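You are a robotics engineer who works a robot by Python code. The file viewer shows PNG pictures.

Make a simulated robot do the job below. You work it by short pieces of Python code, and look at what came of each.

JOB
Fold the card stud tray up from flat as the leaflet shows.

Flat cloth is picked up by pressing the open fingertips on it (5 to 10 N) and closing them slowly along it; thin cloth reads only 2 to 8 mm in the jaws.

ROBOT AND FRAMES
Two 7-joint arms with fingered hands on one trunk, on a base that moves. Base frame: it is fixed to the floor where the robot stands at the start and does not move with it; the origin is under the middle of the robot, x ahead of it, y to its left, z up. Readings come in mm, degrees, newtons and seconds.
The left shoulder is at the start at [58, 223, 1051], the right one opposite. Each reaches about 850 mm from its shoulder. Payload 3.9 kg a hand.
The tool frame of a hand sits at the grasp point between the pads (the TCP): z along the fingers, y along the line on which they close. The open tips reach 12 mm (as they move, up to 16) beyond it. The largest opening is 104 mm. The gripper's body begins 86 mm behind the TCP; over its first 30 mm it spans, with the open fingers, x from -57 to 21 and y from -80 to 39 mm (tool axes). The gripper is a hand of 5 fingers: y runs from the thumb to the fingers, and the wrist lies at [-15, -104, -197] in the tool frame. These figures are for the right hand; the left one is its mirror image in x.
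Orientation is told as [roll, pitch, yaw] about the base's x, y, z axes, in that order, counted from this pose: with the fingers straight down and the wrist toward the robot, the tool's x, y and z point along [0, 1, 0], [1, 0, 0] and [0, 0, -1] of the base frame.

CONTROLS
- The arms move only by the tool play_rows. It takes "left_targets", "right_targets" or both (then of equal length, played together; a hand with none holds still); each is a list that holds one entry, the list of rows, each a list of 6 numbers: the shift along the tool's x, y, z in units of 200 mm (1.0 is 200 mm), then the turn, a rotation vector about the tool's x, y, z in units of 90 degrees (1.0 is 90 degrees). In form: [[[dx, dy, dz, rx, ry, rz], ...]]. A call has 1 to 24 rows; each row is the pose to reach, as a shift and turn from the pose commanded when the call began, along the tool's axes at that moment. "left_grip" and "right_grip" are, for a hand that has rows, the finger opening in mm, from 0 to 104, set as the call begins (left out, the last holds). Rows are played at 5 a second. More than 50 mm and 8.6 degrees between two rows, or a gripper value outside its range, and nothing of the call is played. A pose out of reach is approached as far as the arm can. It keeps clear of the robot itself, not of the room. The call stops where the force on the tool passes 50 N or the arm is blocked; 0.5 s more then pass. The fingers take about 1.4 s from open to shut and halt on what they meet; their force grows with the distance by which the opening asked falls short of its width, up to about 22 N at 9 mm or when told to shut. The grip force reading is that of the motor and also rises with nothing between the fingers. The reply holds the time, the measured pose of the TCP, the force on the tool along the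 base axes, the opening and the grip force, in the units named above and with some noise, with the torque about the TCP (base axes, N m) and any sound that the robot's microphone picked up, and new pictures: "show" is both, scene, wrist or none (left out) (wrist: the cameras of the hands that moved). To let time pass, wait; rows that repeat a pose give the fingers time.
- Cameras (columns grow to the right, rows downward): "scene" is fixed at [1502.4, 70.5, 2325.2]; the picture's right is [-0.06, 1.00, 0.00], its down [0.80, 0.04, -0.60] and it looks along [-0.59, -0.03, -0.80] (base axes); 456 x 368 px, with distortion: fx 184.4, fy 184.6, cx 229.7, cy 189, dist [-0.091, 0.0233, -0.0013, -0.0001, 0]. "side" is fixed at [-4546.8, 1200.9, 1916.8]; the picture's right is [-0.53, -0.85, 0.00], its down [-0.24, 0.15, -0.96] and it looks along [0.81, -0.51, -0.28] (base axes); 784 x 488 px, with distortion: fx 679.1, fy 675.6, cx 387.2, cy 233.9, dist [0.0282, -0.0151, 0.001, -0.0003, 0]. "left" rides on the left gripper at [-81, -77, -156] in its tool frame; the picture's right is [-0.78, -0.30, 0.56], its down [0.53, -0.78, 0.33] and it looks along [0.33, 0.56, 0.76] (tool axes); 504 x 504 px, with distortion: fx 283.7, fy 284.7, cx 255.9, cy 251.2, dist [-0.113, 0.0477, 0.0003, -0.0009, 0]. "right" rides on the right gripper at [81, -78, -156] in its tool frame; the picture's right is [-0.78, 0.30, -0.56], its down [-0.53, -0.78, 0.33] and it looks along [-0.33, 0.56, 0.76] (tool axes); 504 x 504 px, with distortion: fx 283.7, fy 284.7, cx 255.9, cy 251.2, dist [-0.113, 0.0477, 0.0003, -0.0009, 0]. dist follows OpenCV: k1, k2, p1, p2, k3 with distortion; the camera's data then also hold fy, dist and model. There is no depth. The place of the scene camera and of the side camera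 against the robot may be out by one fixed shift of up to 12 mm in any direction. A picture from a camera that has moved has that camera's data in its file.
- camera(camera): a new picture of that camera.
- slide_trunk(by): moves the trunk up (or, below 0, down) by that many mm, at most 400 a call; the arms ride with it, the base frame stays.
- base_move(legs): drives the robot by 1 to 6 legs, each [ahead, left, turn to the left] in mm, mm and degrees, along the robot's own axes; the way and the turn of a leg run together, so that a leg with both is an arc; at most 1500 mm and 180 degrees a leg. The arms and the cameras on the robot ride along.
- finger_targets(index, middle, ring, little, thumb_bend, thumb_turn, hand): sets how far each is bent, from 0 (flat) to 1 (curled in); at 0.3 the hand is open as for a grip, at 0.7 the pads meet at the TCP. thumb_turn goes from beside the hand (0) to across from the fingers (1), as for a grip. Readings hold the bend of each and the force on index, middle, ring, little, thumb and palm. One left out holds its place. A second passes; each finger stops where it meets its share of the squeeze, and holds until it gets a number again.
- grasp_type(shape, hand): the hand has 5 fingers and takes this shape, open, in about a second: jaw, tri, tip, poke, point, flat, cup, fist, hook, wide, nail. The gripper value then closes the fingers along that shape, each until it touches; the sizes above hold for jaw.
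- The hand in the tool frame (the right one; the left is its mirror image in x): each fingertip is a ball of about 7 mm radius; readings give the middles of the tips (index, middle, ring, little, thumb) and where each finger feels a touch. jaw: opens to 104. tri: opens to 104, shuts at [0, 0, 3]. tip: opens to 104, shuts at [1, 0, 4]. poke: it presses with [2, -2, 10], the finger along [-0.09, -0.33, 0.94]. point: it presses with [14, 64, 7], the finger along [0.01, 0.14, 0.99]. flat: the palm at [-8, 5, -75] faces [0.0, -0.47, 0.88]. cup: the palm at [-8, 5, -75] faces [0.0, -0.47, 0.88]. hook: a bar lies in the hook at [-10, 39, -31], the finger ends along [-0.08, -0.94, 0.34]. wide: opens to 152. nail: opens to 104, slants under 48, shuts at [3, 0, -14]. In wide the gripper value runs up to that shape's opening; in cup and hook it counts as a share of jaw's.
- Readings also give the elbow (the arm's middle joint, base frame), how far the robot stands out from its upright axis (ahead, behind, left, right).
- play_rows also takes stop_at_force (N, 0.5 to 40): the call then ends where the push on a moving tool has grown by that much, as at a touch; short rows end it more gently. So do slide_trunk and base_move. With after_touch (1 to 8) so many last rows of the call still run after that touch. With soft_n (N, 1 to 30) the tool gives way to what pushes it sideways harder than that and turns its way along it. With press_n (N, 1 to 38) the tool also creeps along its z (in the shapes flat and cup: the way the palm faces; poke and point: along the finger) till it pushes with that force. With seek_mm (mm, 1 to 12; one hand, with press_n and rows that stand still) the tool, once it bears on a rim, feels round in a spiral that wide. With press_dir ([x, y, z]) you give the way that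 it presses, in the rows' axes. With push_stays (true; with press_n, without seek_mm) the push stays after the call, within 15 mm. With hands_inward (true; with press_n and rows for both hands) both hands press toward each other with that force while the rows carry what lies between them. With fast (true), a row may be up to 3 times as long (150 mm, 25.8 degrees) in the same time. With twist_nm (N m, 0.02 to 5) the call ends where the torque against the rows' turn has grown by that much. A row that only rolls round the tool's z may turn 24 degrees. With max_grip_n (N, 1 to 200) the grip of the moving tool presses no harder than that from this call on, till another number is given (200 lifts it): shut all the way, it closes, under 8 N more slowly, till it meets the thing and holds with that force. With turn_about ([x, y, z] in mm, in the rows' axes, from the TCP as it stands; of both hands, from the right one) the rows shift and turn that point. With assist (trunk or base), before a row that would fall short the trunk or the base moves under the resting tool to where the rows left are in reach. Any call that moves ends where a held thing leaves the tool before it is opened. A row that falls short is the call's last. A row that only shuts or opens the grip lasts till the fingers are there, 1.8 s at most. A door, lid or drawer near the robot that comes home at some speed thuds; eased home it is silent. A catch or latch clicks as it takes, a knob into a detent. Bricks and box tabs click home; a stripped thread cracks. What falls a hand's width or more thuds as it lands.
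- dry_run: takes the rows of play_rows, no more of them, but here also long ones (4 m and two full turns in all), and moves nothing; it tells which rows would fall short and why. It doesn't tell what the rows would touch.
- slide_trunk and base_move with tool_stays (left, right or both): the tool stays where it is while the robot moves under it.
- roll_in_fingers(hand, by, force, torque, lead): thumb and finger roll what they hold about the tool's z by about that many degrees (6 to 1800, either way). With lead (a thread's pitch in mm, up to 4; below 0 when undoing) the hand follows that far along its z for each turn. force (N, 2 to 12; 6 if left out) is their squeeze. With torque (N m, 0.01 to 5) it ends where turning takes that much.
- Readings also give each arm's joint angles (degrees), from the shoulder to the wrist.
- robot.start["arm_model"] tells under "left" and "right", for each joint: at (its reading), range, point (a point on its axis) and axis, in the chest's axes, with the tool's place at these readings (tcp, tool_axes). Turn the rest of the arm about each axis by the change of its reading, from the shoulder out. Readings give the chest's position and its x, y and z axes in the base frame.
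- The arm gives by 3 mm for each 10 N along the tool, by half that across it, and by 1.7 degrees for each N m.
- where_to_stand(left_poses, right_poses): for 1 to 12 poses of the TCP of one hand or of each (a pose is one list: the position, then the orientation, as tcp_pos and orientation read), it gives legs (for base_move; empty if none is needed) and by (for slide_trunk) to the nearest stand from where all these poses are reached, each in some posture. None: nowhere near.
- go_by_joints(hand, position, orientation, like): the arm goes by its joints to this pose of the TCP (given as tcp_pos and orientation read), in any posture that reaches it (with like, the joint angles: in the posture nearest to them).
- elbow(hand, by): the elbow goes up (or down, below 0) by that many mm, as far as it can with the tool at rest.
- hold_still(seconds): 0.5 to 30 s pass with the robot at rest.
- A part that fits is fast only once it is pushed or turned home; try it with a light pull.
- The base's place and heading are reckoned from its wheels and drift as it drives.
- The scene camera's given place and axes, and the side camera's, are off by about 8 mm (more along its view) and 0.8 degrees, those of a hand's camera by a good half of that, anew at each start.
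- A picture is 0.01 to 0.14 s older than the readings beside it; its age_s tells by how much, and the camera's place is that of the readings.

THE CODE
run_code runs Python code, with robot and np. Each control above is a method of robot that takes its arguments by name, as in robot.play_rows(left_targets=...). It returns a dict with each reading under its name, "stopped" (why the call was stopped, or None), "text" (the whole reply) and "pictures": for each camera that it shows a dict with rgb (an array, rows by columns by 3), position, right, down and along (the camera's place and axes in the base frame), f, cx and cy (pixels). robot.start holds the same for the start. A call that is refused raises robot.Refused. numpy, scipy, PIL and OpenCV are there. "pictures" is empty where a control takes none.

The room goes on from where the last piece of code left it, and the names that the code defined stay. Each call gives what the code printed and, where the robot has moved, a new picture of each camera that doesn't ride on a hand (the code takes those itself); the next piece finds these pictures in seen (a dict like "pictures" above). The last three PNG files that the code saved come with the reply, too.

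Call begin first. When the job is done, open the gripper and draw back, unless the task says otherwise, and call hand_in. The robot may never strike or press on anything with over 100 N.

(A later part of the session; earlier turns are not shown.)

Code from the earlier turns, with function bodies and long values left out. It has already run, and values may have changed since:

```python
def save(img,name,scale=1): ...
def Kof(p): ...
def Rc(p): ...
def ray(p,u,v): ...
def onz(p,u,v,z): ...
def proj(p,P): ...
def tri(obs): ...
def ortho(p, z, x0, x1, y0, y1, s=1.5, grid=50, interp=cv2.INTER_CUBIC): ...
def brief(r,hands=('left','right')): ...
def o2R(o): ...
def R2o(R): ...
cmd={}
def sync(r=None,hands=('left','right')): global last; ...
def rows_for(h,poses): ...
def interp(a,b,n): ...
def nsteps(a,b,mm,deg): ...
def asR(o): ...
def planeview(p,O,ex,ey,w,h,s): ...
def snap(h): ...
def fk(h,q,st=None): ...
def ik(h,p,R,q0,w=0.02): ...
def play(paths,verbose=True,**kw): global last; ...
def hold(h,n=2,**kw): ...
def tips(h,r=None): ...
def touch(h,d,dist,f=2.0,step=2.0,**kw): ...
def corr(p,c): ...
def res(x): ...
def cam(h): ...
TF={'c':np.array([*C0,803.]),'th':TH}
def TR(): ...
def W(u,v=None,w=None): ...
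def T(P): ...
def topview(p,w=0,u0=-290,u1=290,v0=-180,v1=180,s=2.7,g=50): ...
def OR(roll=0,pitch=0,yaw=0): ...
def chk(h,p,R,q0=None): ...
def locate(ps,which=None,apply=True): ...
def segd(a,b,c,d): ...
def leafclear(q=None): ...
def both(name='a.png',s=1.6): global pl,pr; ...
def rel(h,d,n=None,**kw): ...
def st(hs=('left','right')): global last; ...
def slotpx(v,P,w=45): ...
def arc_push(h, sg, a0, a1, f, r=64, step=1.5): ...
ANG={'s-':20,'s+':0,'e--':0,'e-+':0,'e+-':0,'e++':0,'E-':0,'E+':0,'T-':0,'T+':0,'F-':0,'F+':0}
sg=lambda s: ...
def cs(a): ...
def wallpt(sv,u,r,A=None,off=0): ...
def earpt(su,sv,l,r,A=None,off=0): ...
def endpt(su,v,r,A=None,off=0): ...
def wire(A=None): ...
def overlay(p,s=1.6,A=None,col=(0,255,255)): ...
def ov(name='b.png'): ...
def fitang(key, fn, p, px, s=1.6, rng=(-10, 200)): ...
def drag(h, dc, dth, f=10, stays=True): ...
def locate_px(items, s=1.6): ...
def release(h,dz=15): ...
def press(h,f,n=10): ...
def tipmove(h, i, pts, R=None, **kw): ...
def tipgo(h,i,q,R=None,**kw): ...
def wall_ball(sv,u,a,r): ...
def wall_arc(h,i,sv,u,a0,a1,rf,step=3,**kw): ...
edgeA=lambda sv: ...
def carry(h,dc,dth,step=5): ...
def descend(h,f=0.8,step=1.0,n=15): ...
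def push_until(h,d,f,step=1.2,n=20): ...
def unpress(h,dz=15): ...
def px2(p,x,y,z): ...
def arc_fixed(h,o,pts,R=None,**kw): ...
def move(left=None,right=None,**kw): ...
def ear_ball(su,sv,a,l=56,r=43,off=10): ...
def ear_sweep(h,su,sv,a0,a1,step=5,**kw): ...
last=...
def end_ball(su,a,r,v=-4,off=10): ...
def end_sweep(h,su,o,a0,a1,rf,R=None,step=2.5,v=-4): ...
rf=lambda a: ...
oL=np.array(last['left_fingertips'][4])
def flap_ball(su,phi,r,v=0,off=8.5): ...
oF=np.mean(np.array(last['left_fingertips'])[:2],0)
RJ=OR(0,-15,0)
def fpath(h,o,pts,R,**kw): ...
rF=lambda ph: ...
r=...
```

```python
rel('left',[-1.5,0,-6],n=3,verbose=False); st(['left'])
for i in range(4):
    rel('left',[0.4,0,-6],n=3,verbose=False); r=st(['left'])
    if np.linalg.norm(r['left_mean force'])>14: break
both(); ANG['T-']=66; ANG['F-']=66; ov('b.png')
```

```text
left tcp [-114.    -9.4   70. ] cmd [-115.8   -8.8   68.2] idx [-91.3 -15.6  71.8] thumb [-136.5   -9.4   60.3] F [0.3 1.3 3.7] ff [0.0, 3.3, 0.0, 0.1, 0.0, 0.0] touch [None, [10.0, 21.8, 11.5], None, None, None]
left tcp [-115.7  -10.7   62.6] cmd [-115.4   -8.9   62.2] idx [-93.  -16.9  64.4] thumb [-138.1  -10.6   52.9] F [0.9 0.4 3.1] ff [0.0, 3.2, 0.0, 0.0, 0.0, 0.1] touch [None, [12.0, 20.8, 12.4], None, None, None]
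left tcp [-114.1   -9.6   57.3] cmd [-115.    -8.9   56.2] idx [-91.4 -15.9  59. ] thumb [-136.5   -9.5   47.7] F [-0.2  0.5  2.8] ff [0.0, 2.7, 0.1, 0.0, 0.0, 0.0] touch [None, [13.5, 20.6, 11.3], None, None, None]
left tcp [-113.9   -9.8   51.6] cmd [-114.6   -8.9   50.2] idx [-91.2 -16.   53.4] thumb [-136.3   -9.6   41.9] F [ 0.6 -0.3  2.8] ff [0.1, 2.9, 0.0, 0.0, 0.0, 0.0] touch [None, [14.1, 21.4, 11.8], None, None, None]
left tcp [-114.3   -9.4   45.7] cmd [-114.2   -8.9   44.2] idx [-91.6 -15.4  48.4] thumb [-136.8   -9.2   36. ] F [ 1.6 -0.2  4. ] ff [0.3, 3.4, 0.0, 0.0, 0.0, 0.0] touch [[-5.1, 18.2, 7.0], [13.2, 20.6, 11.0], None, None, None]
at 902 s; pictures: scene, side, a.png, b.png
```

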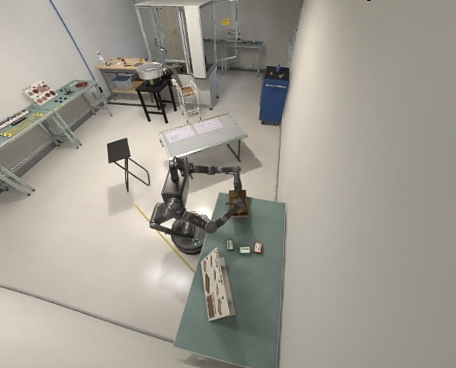

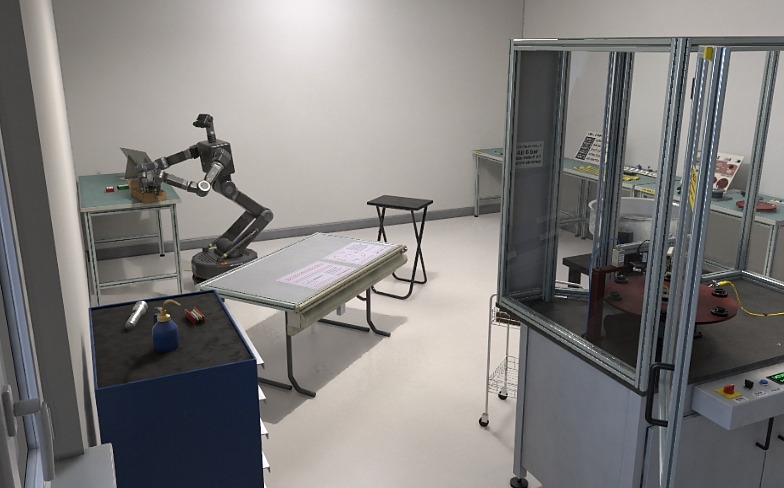

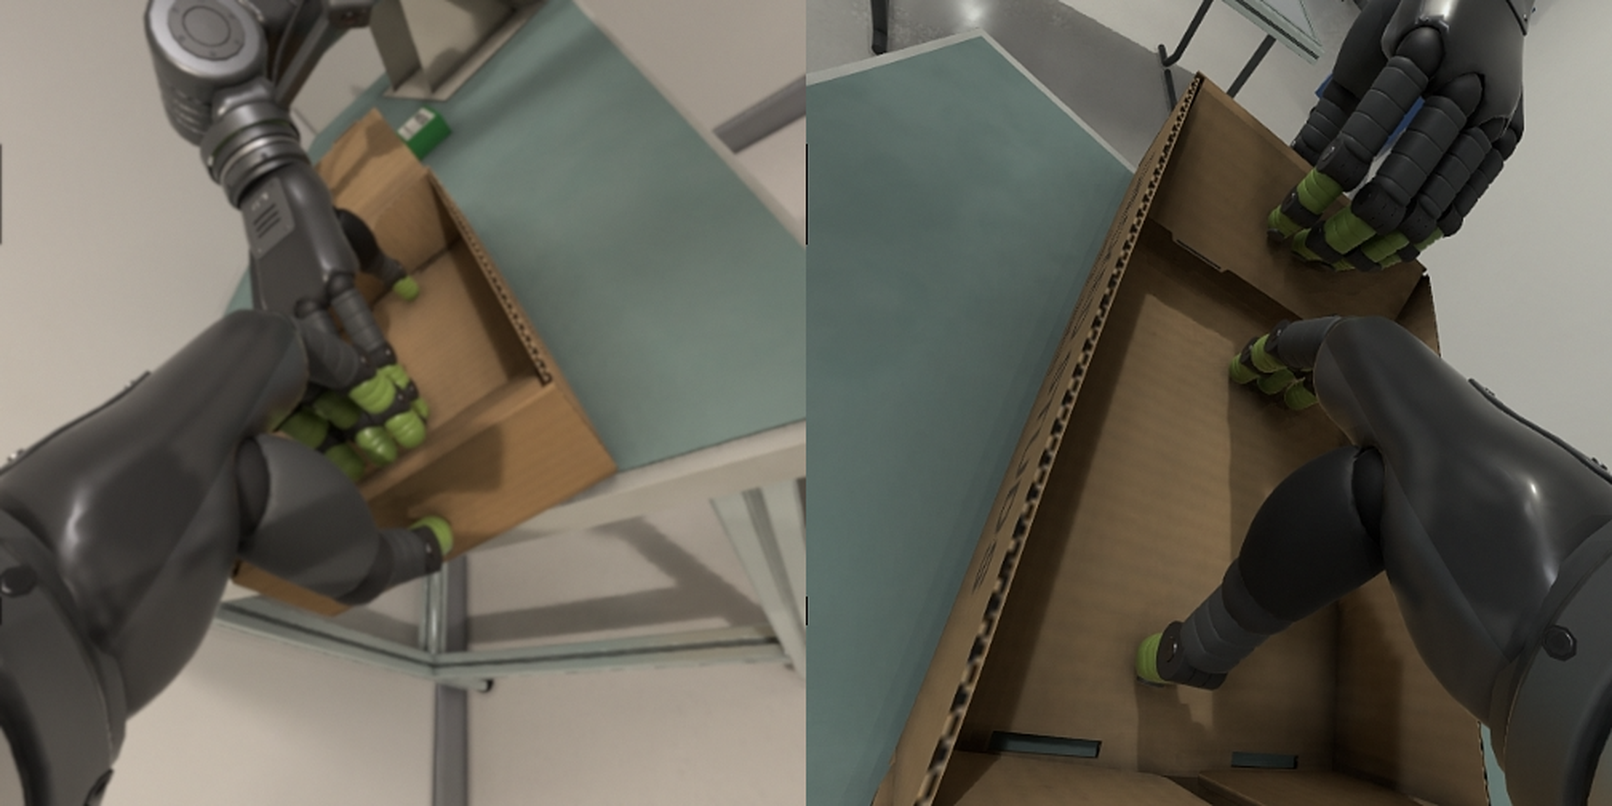

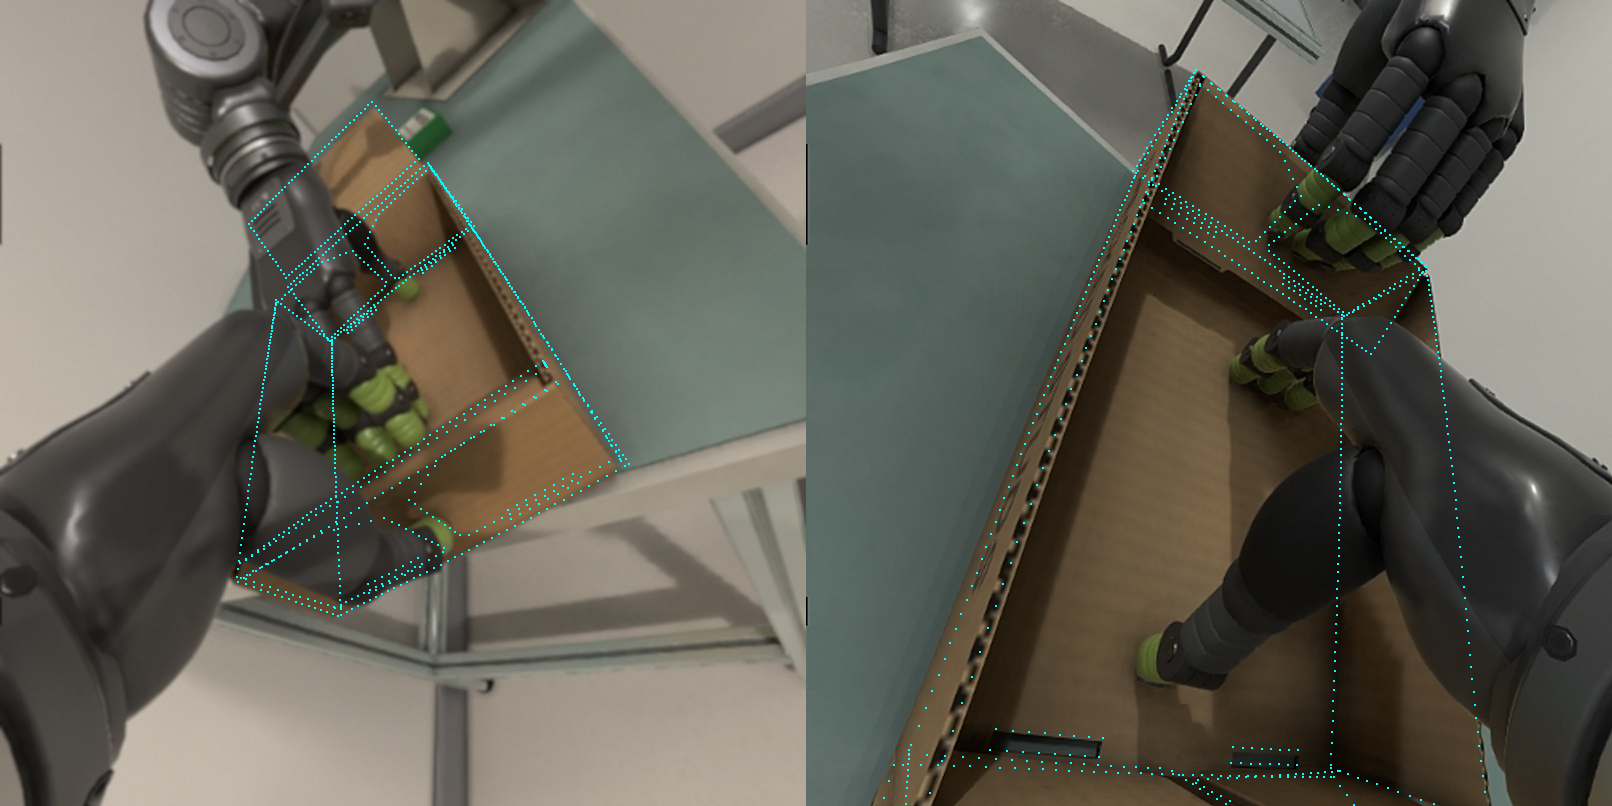

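```python
def sounds(r):
    for l in r['text'].split('\n'):
        if any(k in l.lower() for k in ('sound','heard','click','thud','crack')): print('   >>',l)
def pinch_to(h,su,g,uth,wth,pitch,v=-9,n=4,yaw=None,**kw):
    R=OR(0,pitch,(0 if su<0 else 180) if yaw is None else yaw); oT=np.array([0,-(g/2+7.8),3.0])
    P=interp(cmd[h],(W(su*uth,v,wth)-R@oT,R),n)
    r=play({h:P+[P[-1]]},verbose=False,**{h+'_grip':g},**kw); sounds(r); return st([h])
pinch_to('left',-1,27,136,36,-6)
pinch_to('left',-1,20,136,35,-2)
pinch_to('left',-1,14,136,34,0)
both(); ANG['T-']=85; ANG['F-']=85; ov('b.png')
```

```text
left tcp [-115.7   -9.6   41. ] cmd [-115.1   -9.    41.2] idx [-94.  -15.4  39.6] thumb [-134.4  -10.2   37.6] F [1.6 0.6 3. ] ff [0.1, 2.2, 1.1, 0.1, 0.6, 0.0] touch [None, [12.7, 17.2, 9.2], [26.7, 14.3, 2.6], None, [0.4, -11.6, 2.8]]
left tcp [-117.9   -9.6   37.7] cmd [-118.3   -9.    38.6] idx [-99.9 -15.8  34.1] thumb [-134.3   -9.6   33.6] F [1.2 0.5 3. ] ff [0.2, 1.9, 0.9, 0.0, 0.4, 0.0] touch [None, [11.0, 12.9, 6.6], [28.5, 11.3, 2.7], None, [0.4, -9.3, 3.4]]
left tcp [-119.7   -9.4   38.8] cmd [-121.2   -9.    37. ] idx [-103.8  -14.9   35.3] thumb [-134.    -8.7   37.1] F [ 5.9 -0.2  3.4] ff [4.5, 5.9, 2.4, 0.0, 5.7, 0.0] touch [[-6.4, 11.8, 5.7], [11.3, 12.0, 5.7], [27.3, 10.8, 1.8], None, [-0.4, -7.2, 1.6]]
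at 908 s; pictures: scene, side, a.png, b.png
```

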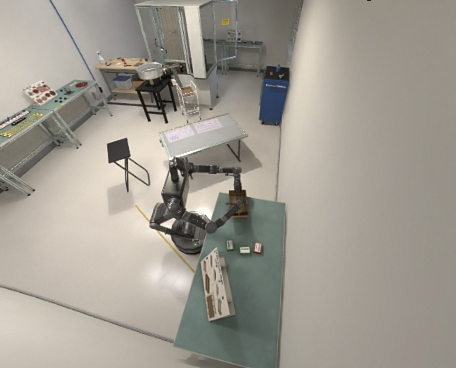

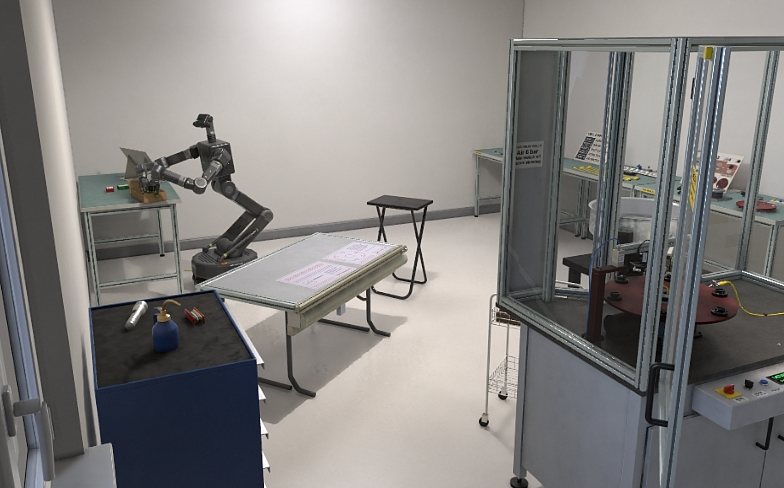

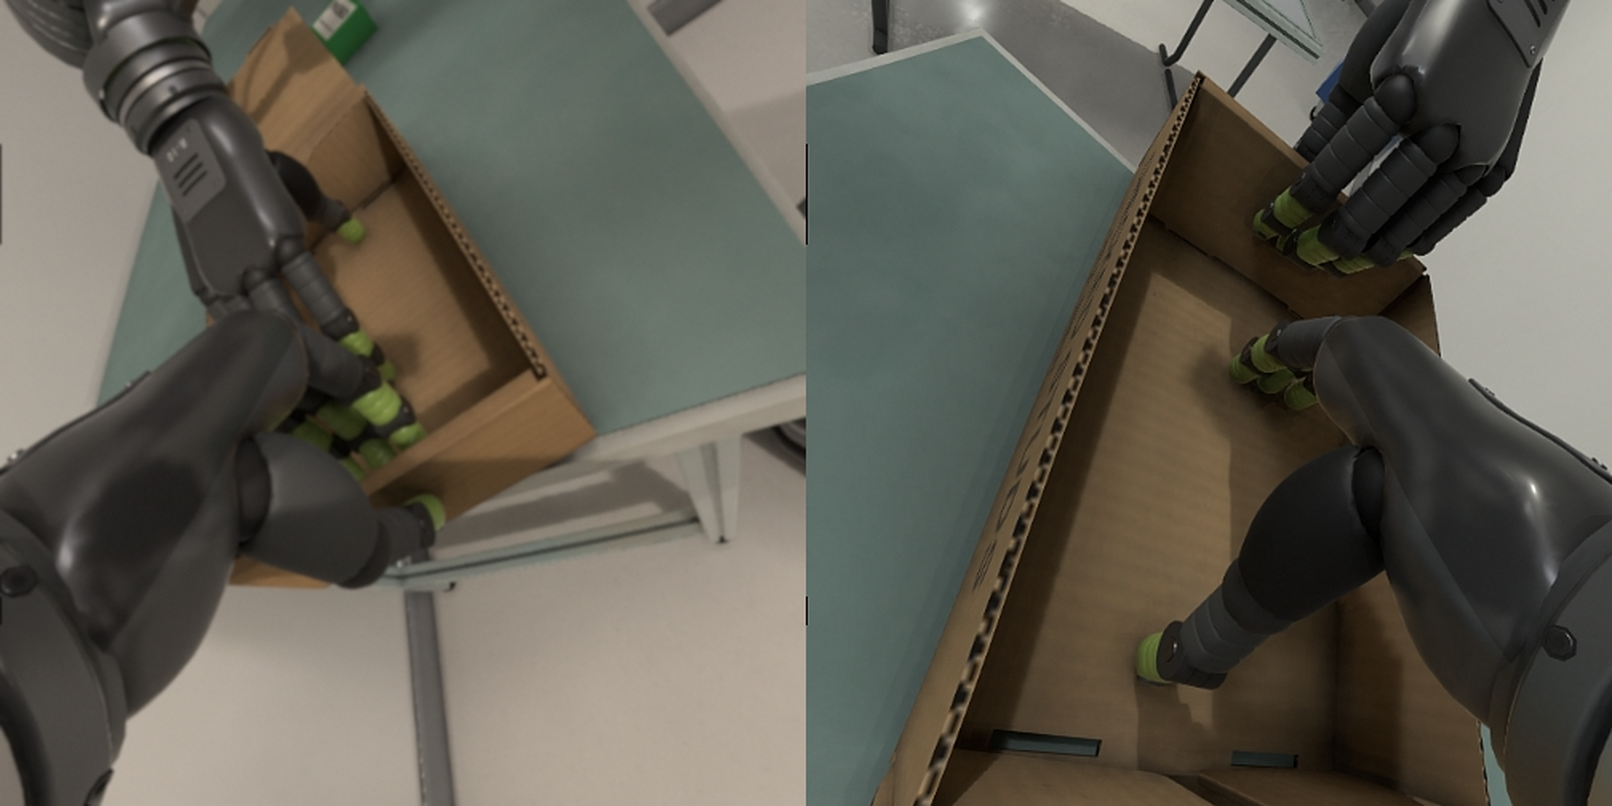

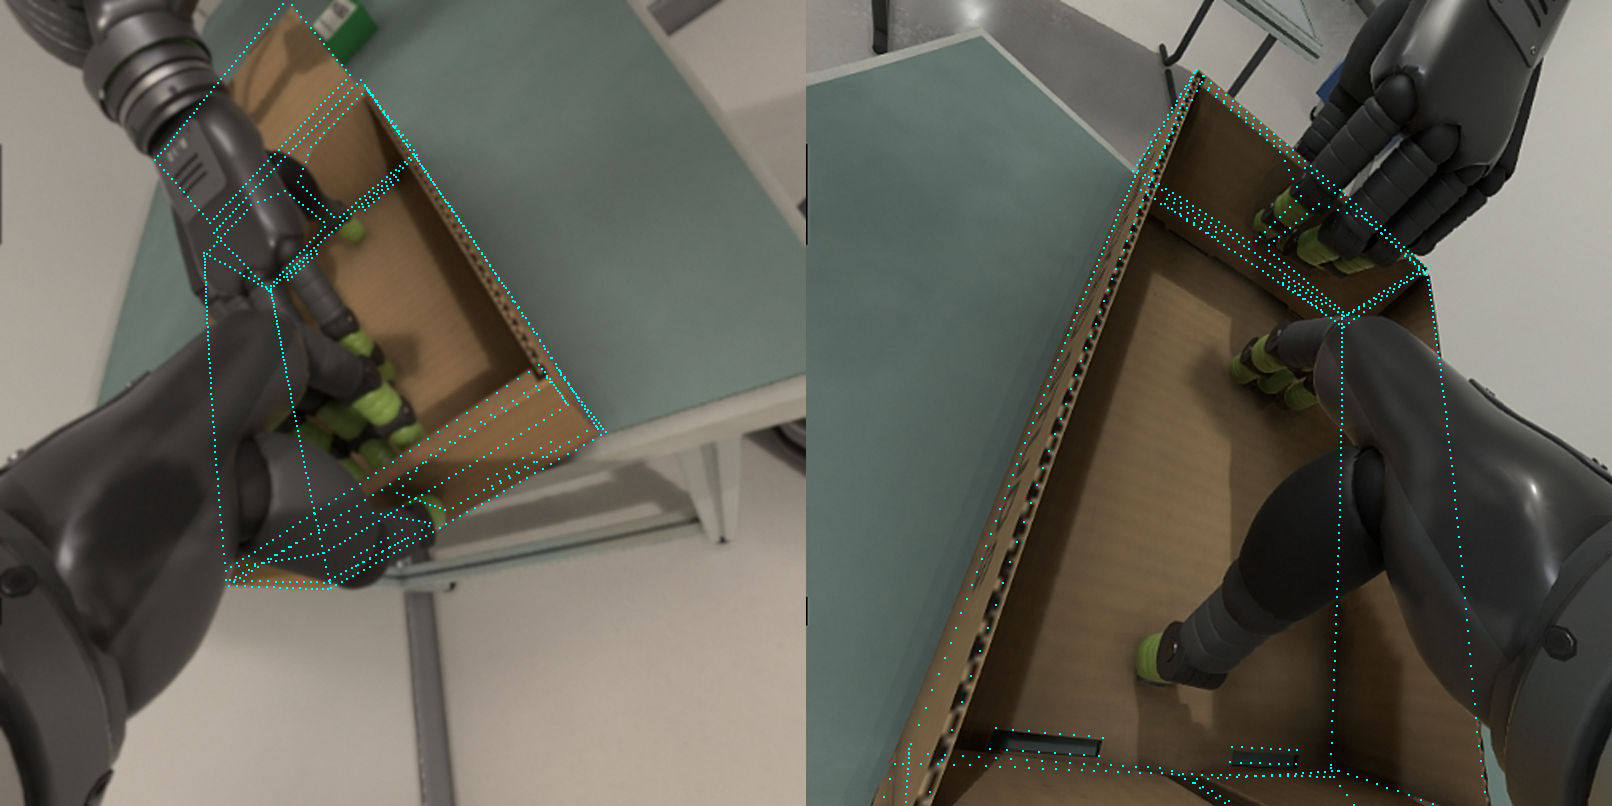

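```python
r=pinch_to('left',-1,9,136,34,0,n=3); print(r['left_opening'])
r=pinch_to('left',-1,4,135,34,0,n=3); print(r['left_opening'])
st(['right']); both(); ANG['T-']=90; ANG['F-']=90; ov('b.png')
```

```text
left tcp [-121.9   -8.3   38. ] cmd [-123.7   -9.    37. ] idx [-105.7  -14.7   33.7] thumb [-135.6   -7.7   36.4] F [ 7.3 -0.4  2.4] ff [8.9, 8.0, 2.9, 0.0, 12.2, 0.0] touch [[-6.2, 13.2, 4.2], [12.3, 12.2, 6.2], [26.4, 11.1, 1.6], None, [-0.1, -6.9, 1.8]]
15.9
left tcp [-122.1   -8.4   38. ] cmd [-125.2   -9.    37. ] idx [-106.1  -14.4   35.2] thumb [-133.8   -8.3   35.4] F [8.2 0.9 3.6] ff [12.2, 10.4, 3.4, 0.0, 17.0, 0.1] touch [[-4.8, 12.4, 4.7], [13.4, 13.7, 6.9], [27.8, 10.7, 1.5], None, [0.6, -7.0, 1.7]]
14.9
right tcp [28.9 -3.7  4.4] cmd [29.9 -4.6  5.4] idx [-34.4   1.6   5.8] thumb [ 94.4 -14.8   6. ] F [ 0.4 -1.1 19.7] ff [0.6, 9.2, 0.0, 0.1, 10.2, 0.0] touch [[5.9, 62.7, 5.6], [-8.7, 71.2, 6.1], None, None, [3.1, -71.5, 3.9]]
at 912 s; pictures: scene, side, a.png, b.png
```

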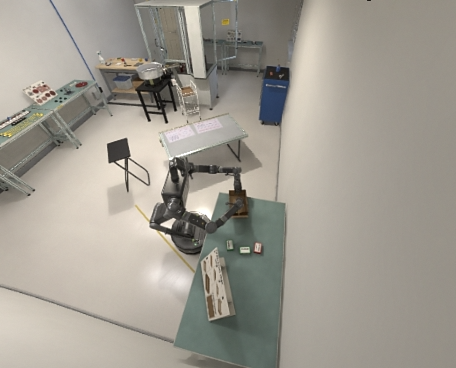

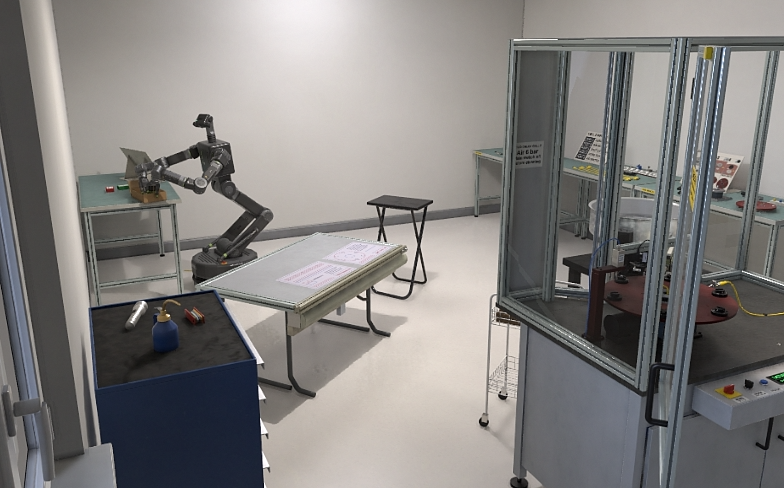

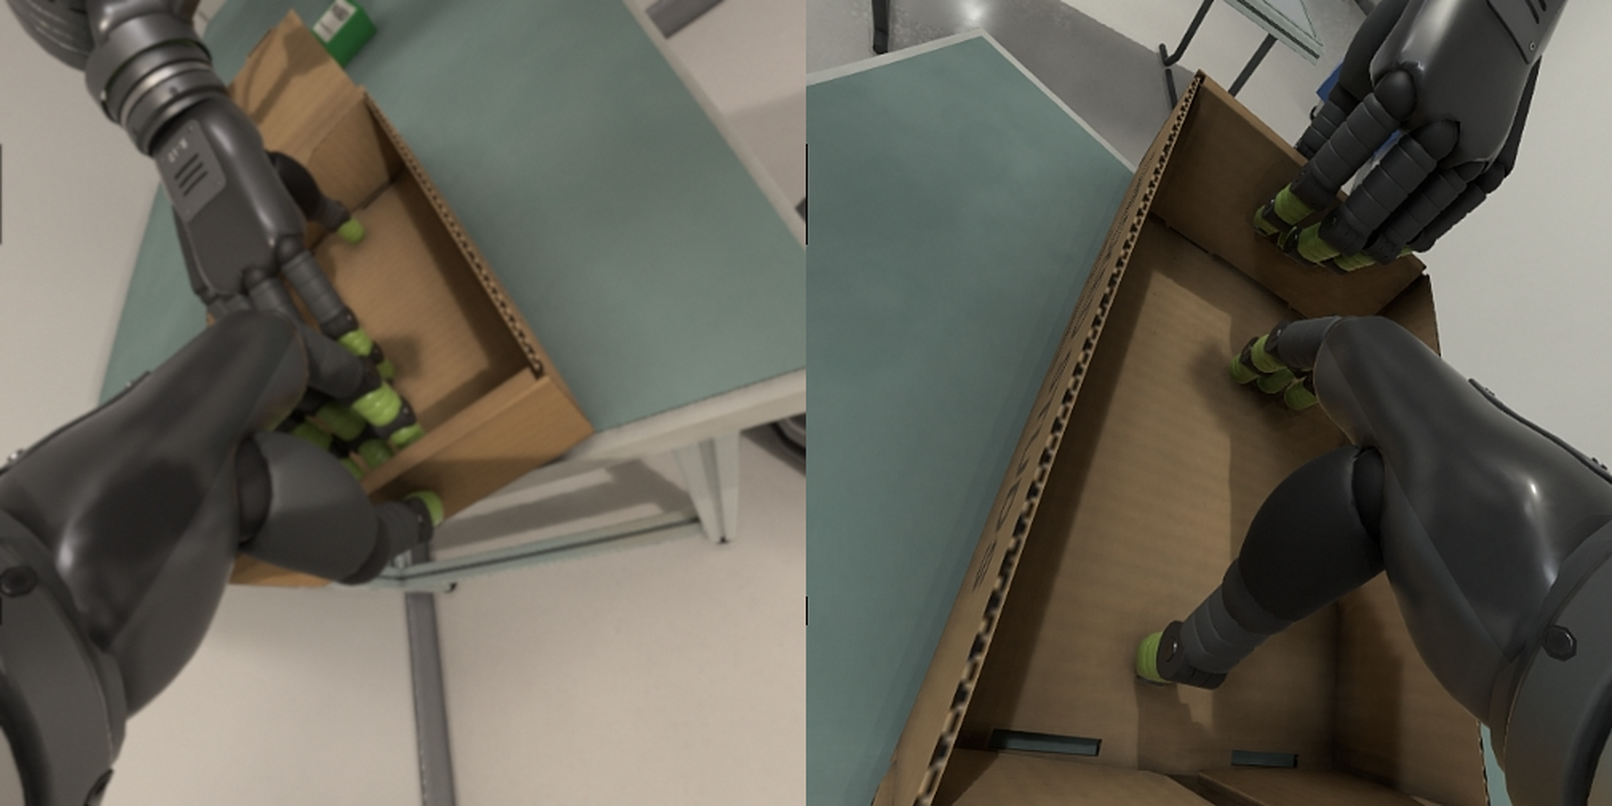

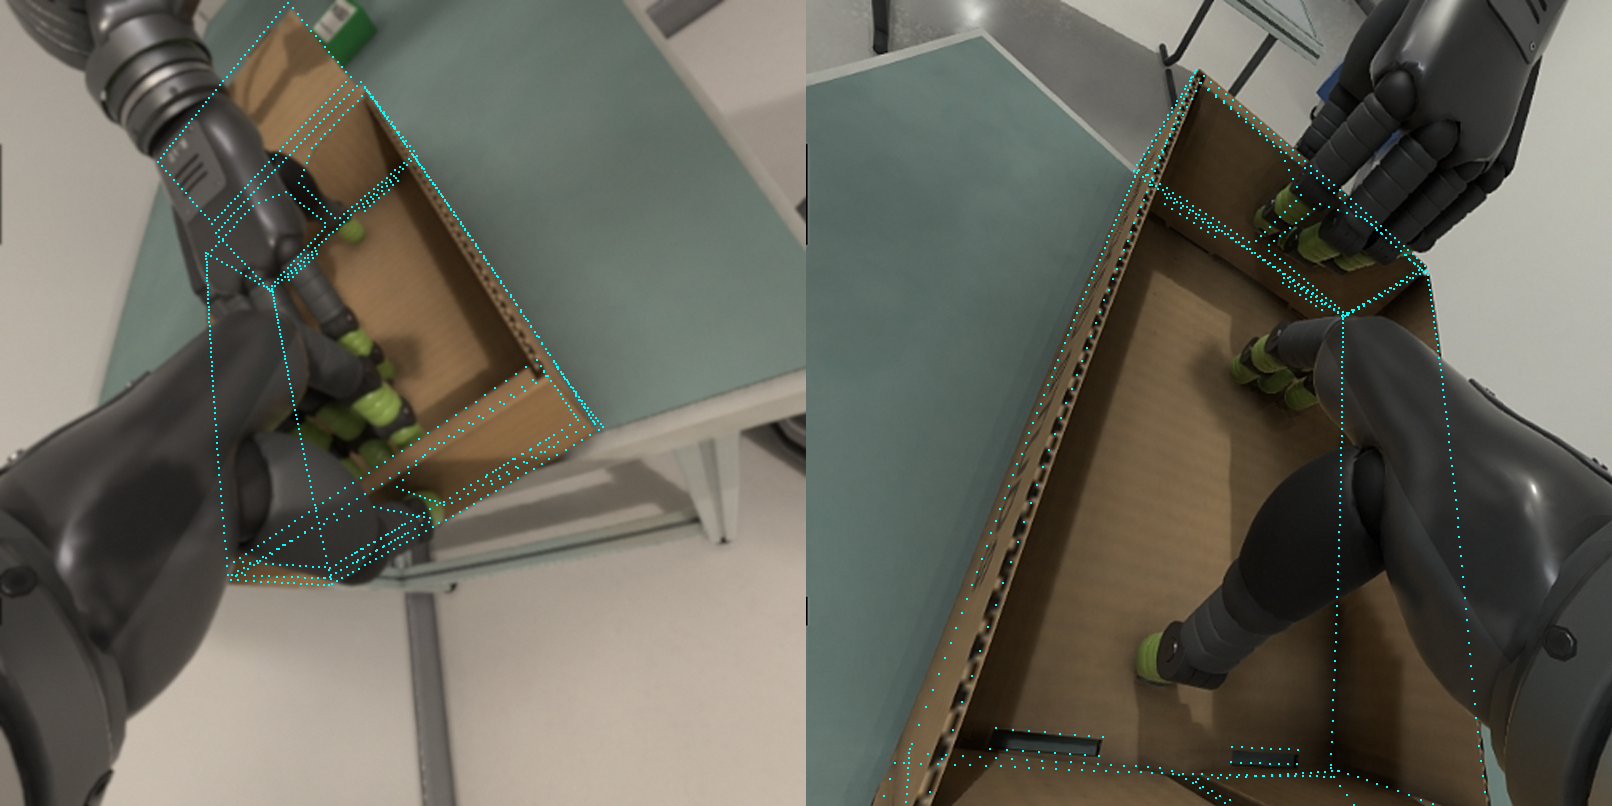

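```python
import inspect
st()
both('a1')
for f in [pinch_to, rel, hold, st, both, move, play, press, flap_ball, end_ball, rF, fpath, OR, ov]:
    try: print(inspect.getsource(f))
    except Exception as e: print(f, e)
```

```text
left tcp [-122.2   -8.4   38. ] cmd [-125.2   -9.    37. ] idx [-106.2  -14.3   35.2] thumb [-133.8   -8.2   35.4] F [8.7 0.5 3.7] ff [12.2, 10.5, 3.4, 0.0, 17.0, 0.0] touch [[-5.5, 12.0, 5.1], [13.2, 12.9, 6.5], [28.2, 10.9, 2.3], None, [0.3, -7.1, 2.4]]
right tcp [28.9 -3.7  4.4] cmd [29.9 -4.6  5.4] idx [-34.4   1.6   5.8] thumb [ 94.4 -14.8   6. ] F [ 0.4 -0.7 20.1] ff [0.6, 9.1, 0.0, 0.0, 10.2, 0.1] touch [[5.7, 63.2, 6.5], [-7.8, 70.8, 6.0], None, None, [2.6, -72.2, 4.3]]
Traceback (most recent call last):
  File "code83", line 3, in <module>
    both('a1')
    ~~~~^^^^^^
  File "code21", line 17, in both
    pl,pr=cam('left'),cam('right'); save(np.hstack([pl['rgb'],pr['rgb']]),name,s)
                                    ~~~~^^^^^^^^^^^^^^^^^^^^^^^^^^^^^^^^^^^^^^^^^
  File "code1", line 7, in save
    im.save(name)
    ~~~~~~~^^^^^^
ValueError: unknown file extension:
at 913 s; pictures: scene, side
```

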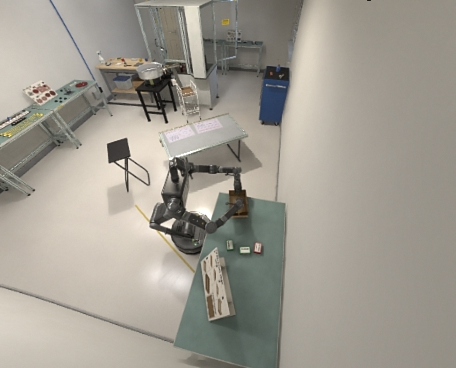

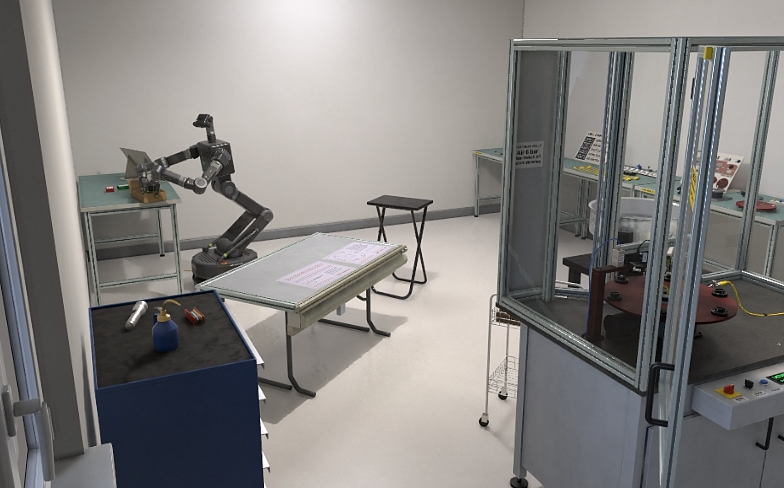

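```python
both('a1.png')
```

```text
at 913 s; pictures: a1.png
```

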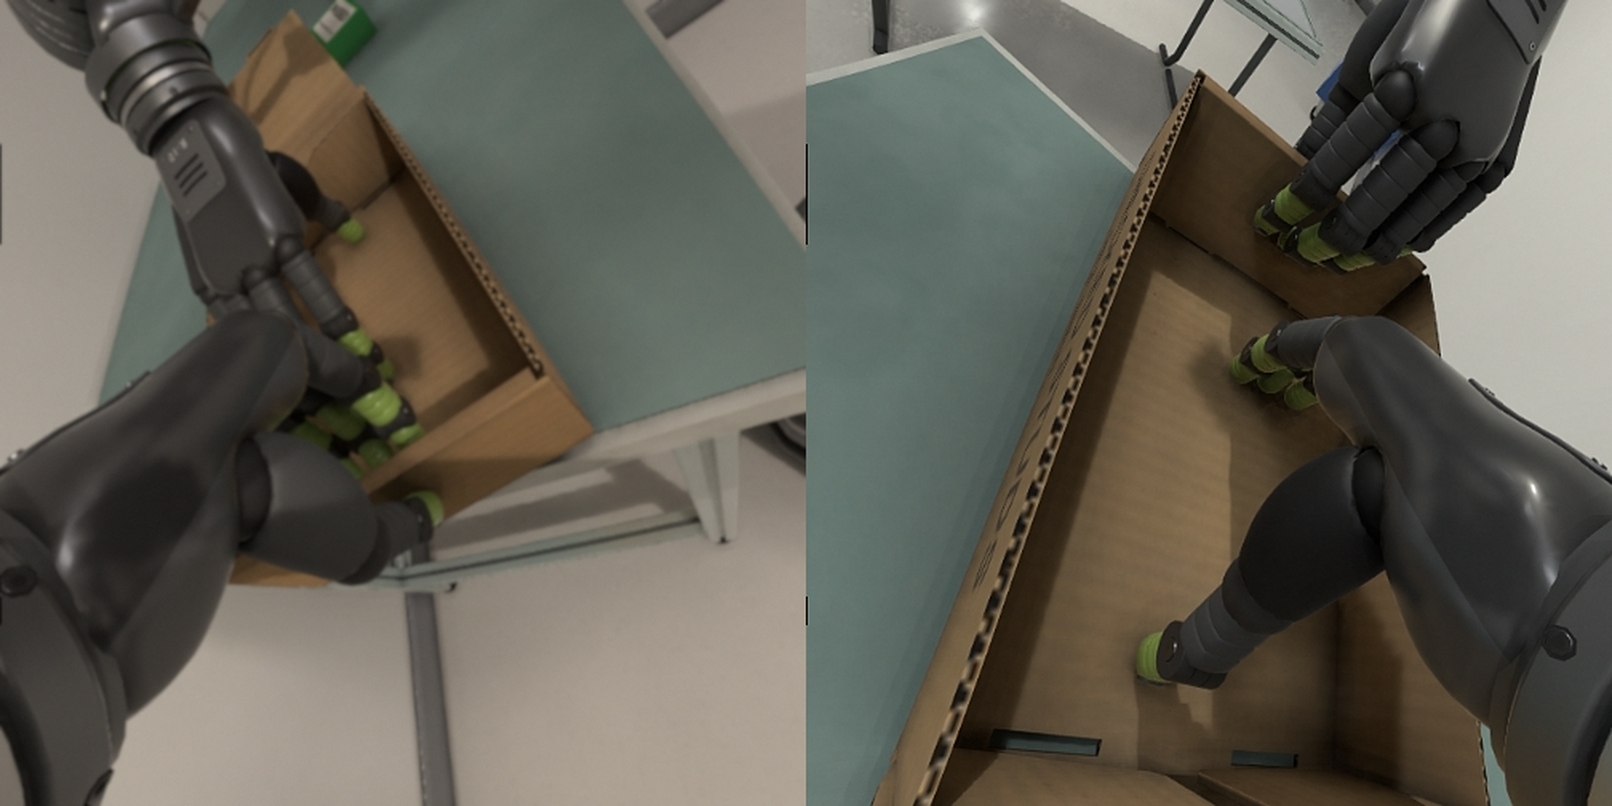

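```python
pinch_to('left',-1,20,136,35,0)
pinch_to('left',-1,24,137,24,0)
pinch_to('left',-1,25,137,15,0)
both('a1.png')
```

```text
left tcp [-120.1   -9.4   37.3] cmd [-118.2   -9.    38. ] idx [-102.   -15.6   34.9] thumb [-135.9   -9.4   34.8] F [-0.1 -0.3  1.2] ff [0.6, 0.9, 0.2, 0.1, 1.5, 0.1] touch [[-5.3, 12.4, 6.6], [10.6, 13.7, 7.5], None, None, [-0.2, -8.9, 1.7]]
left tcp [-118.7  -10.5   26.5] cmd [-117.2   -9.    27. ] idx [-100.6  -16.8   24.1] thumb [-137.   -10.8   24.8] F [ 0.6 -0.2  2. ] ff [2.6, 0.1, 0.0, 0.1, 1.2, 0.1] touch [[-5.4, 12.9, 5.7], None, None, None, [0.3, -10.6, 2.0]]
left tcp [-117.4  -10.    20. ] cmd [-116.7   -9.    18. ] idx [-99.5 -15.7  17.6] thumb [-135.3  -10.    18.7] F [ 1.8 -0.9  4.8] ff [4.9, 0.8, 0.2, 0.1, 2.9, 0.1] touch [[-6.1, 13.7, 4.9], [11.3, 14.0, 5.7], None, None, [0.4, -11.7, 1.9]]
at 918 s; pictures: scene, side, a1.png
```

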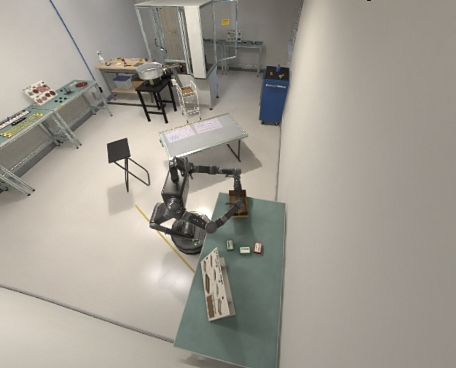

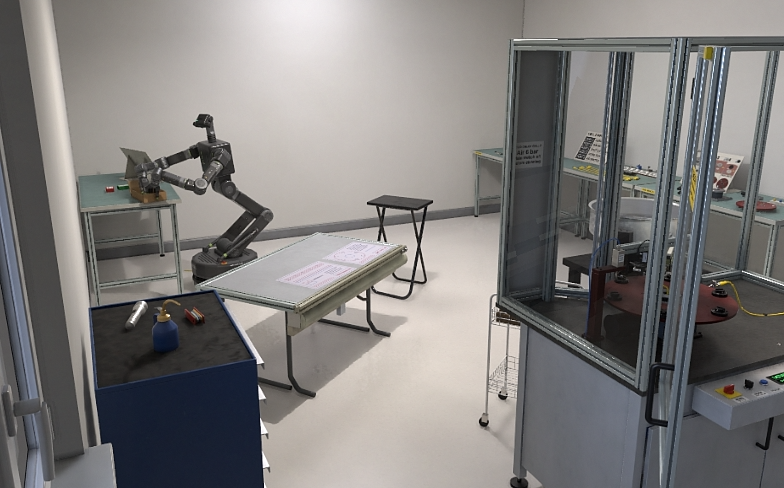

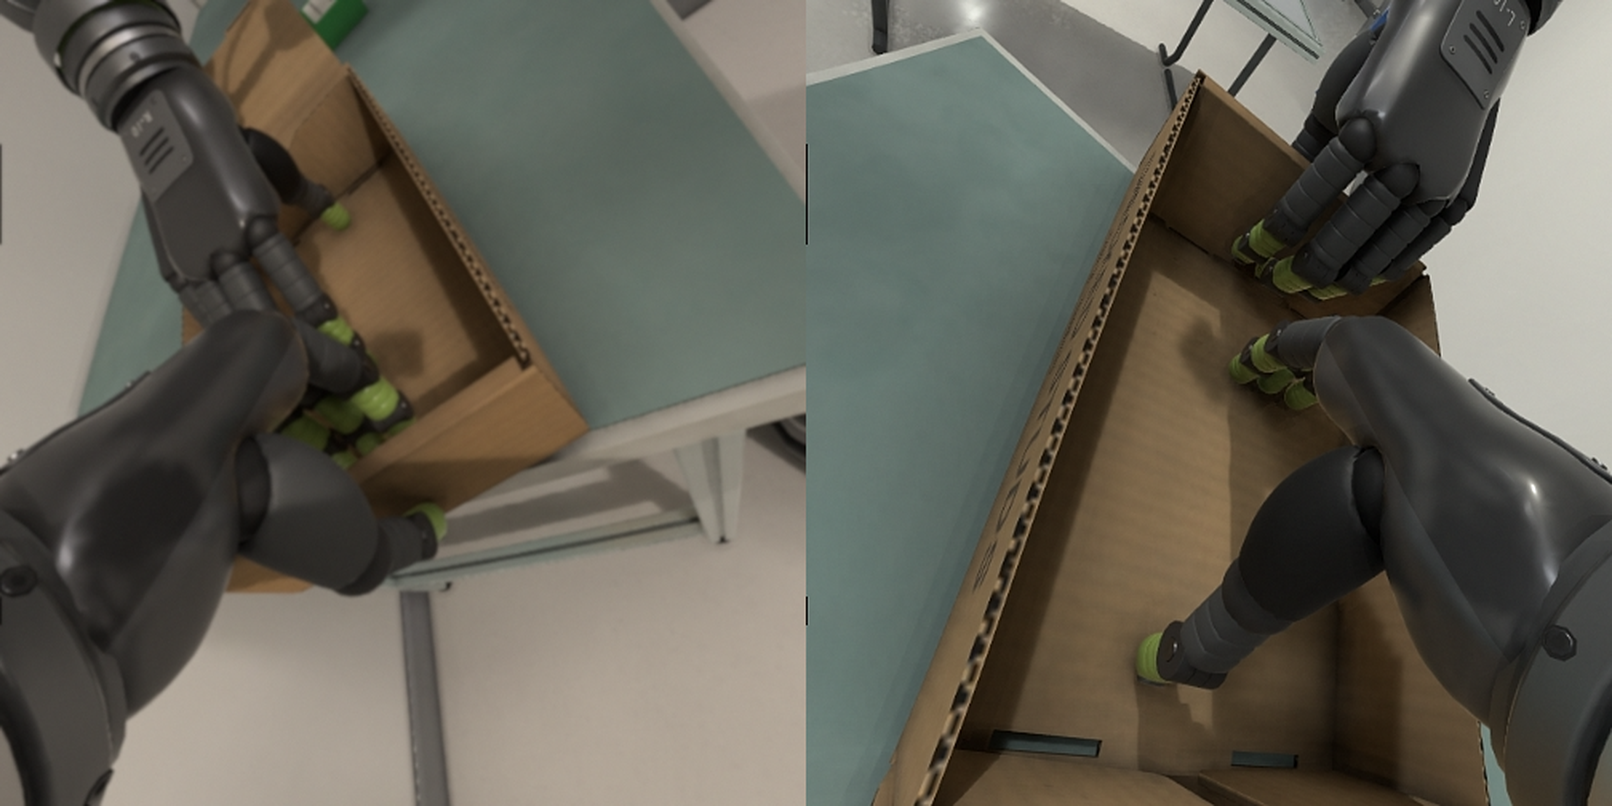

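```python
r=pinch_to('left',-1,16,136,17,0)
r=pinch_to('left',-1,8,135,18,0)
r=pinch_to('left',-1,0,134,18,0)
print(r['left_opening'] if 'left_opening' in r else [k for k in r])
both('a1.png')
```

```text
left tcp [-117.4   -8.8   20.6] cmd [-120.2   -9.    20. ] idx [-98.7 -14.8  17.6] thumb [-132.1   -8.9   18.5] F [4.4 0.3 2.8] ff [8.3, 5.0, 3.3, 0.0, 11.7, 0.0] touch [[-5.4, 14.2, 4.8], [11.0, 14.8, 5.6], [28.4, 13.4, 1.9], None, [-0.5, -9.7, 2.0]]
left tcp [-121.3   -9.8   22.1] cmd [-123.2   -9.    21. ] idx [-104.   -15.9   19. ] thumb [-133.   -10.1   20.9] F [ 5.3 -0.  -1.9] ff [11.2, 5.7, 2.5, 0.0, 14.1, 0.0] touch [[-6.5, 13.1, 3.6], [10.6, 13.4, 4.1], [27.8, 11.5, 1.4], None, [-0.4, -7.3, 1.4]]
left tcp [-124.    -8.6   19.9] cmd [-126.2   -9.    21. ] idx [-106.8  -14.7   16.8] thumb [-133.3   -8.7   18.9] F [ 8.   0.6 -1.3] ff [11.4, 5.8, 2.8, 0.2, 12.1, 0.0] touch [[-6.6, 12.2, 3.6], [10.8, 12.8, 3.9], [28.2, 12.1, 0.3], None, [-0.2, -5.3, 0.5]]
18.9
at 924 s; pictures: scene, side, a1.png
```

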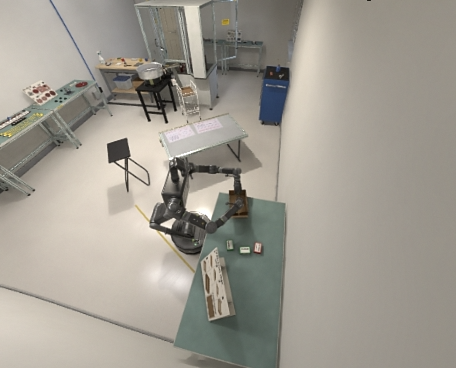

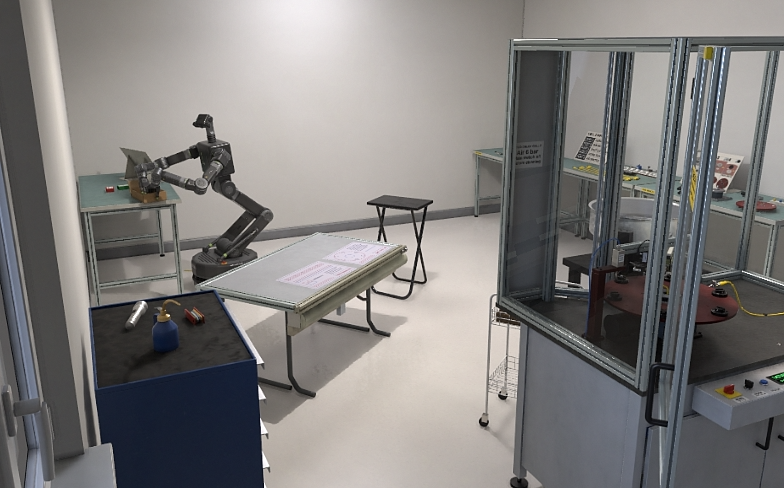

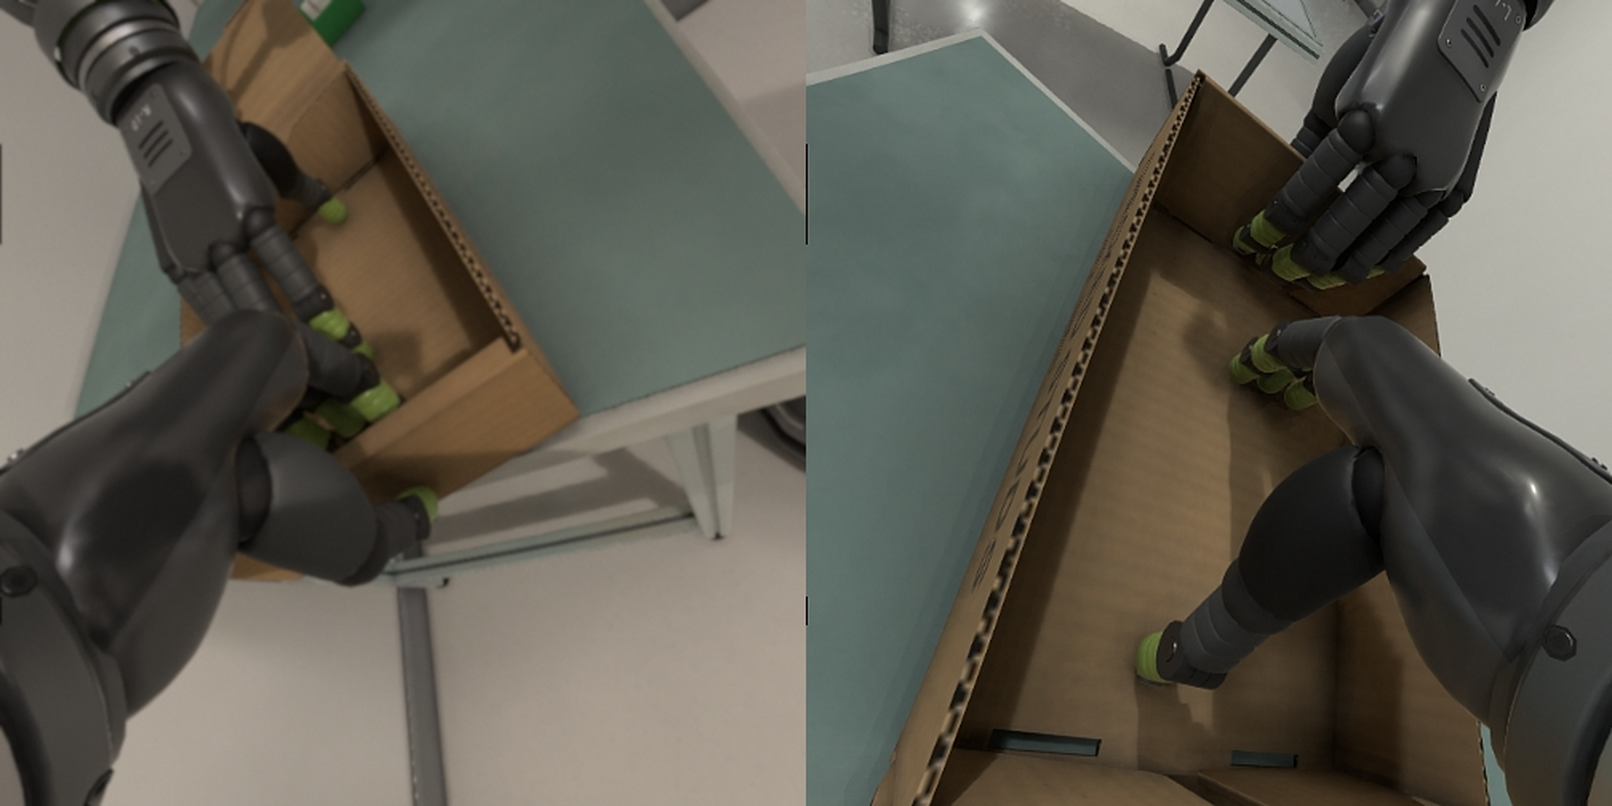

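```python
for k in range(3):
    r=rel('left',[-2,0,0],n=2,verbose=False); sounds(r)
    r=st(['left']); print(r['left_opening'])
    if (np.array(r['left_mean force'])@TR())[0]>16: break
st(['right'])
both('a1.png')
```

```text
left tcp [-125.9   -9.4   19.6] cmd [-128.2   -9.    21. ] idx [-109.7  -16.3   16.8] thumb [-134.8   -8.9   18.6] F [ 7.5  0.2 -1.9] ff [11.0, 5.1, 2.1, 0.1, 11.1, 0.1] touch [[-6.9, 11.2, 2.8], [10.1, 11.9, 3.8], [28.2, 11.8, 0.1], None, [-0.1, -4.3, 1.8]]
18.4
left tcp [-128.4   -9.3   19.1] cmd [-130.2   -9.    21. ] idx [-115.5  -14.2   17.4] thumb [-134.2   -9.5   19.4] F [ 9.2 -0.5 -1.8] ff [5.0, 0.6, 0.0, 0.0, 9.0, 0.0] touch [[-4.5, 8.8, 1.7], [10.9, 9.3, 3.6], None, None, [-0.2, -0.5, -0.1]]
15.6
left tcp [-128.8   -8.9   19.2] cmd [-132.2   -9.    21. ] idx [-115.3  -16.2   16.2] thumb [-134.7   -7.8   18.1] F [ 9.   1.  -2.9] ff [12.7, 5.1, 2.0, 1.2, 11.8, 0.0] touch [[-7.4, 9.3, 2.8], [11.5, 9.0, 4.3], [27.1, 9.0, -0.7], [43.3, 10.0, -12.0], [-0.2, -1.1, 1.2]]
12.9
right tcp [27.5 -3.6  4.4] cmd [29.9 -4.6  5.4] idx [-35.8   1.6   5.7] thumb [ 92.1 -15.2   6. ] F [-1.2 -1.  20.6] ff [0.6, 8.5, 0.0, 0.1, 11.2, 0.0] touch [[5.7, 63.0, 5.7], [-6.7, 72.2, 6.0], None, None, [0.9, -71.9, 3.9]]
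at 929 s; pictures: scene, side, a1.png
```

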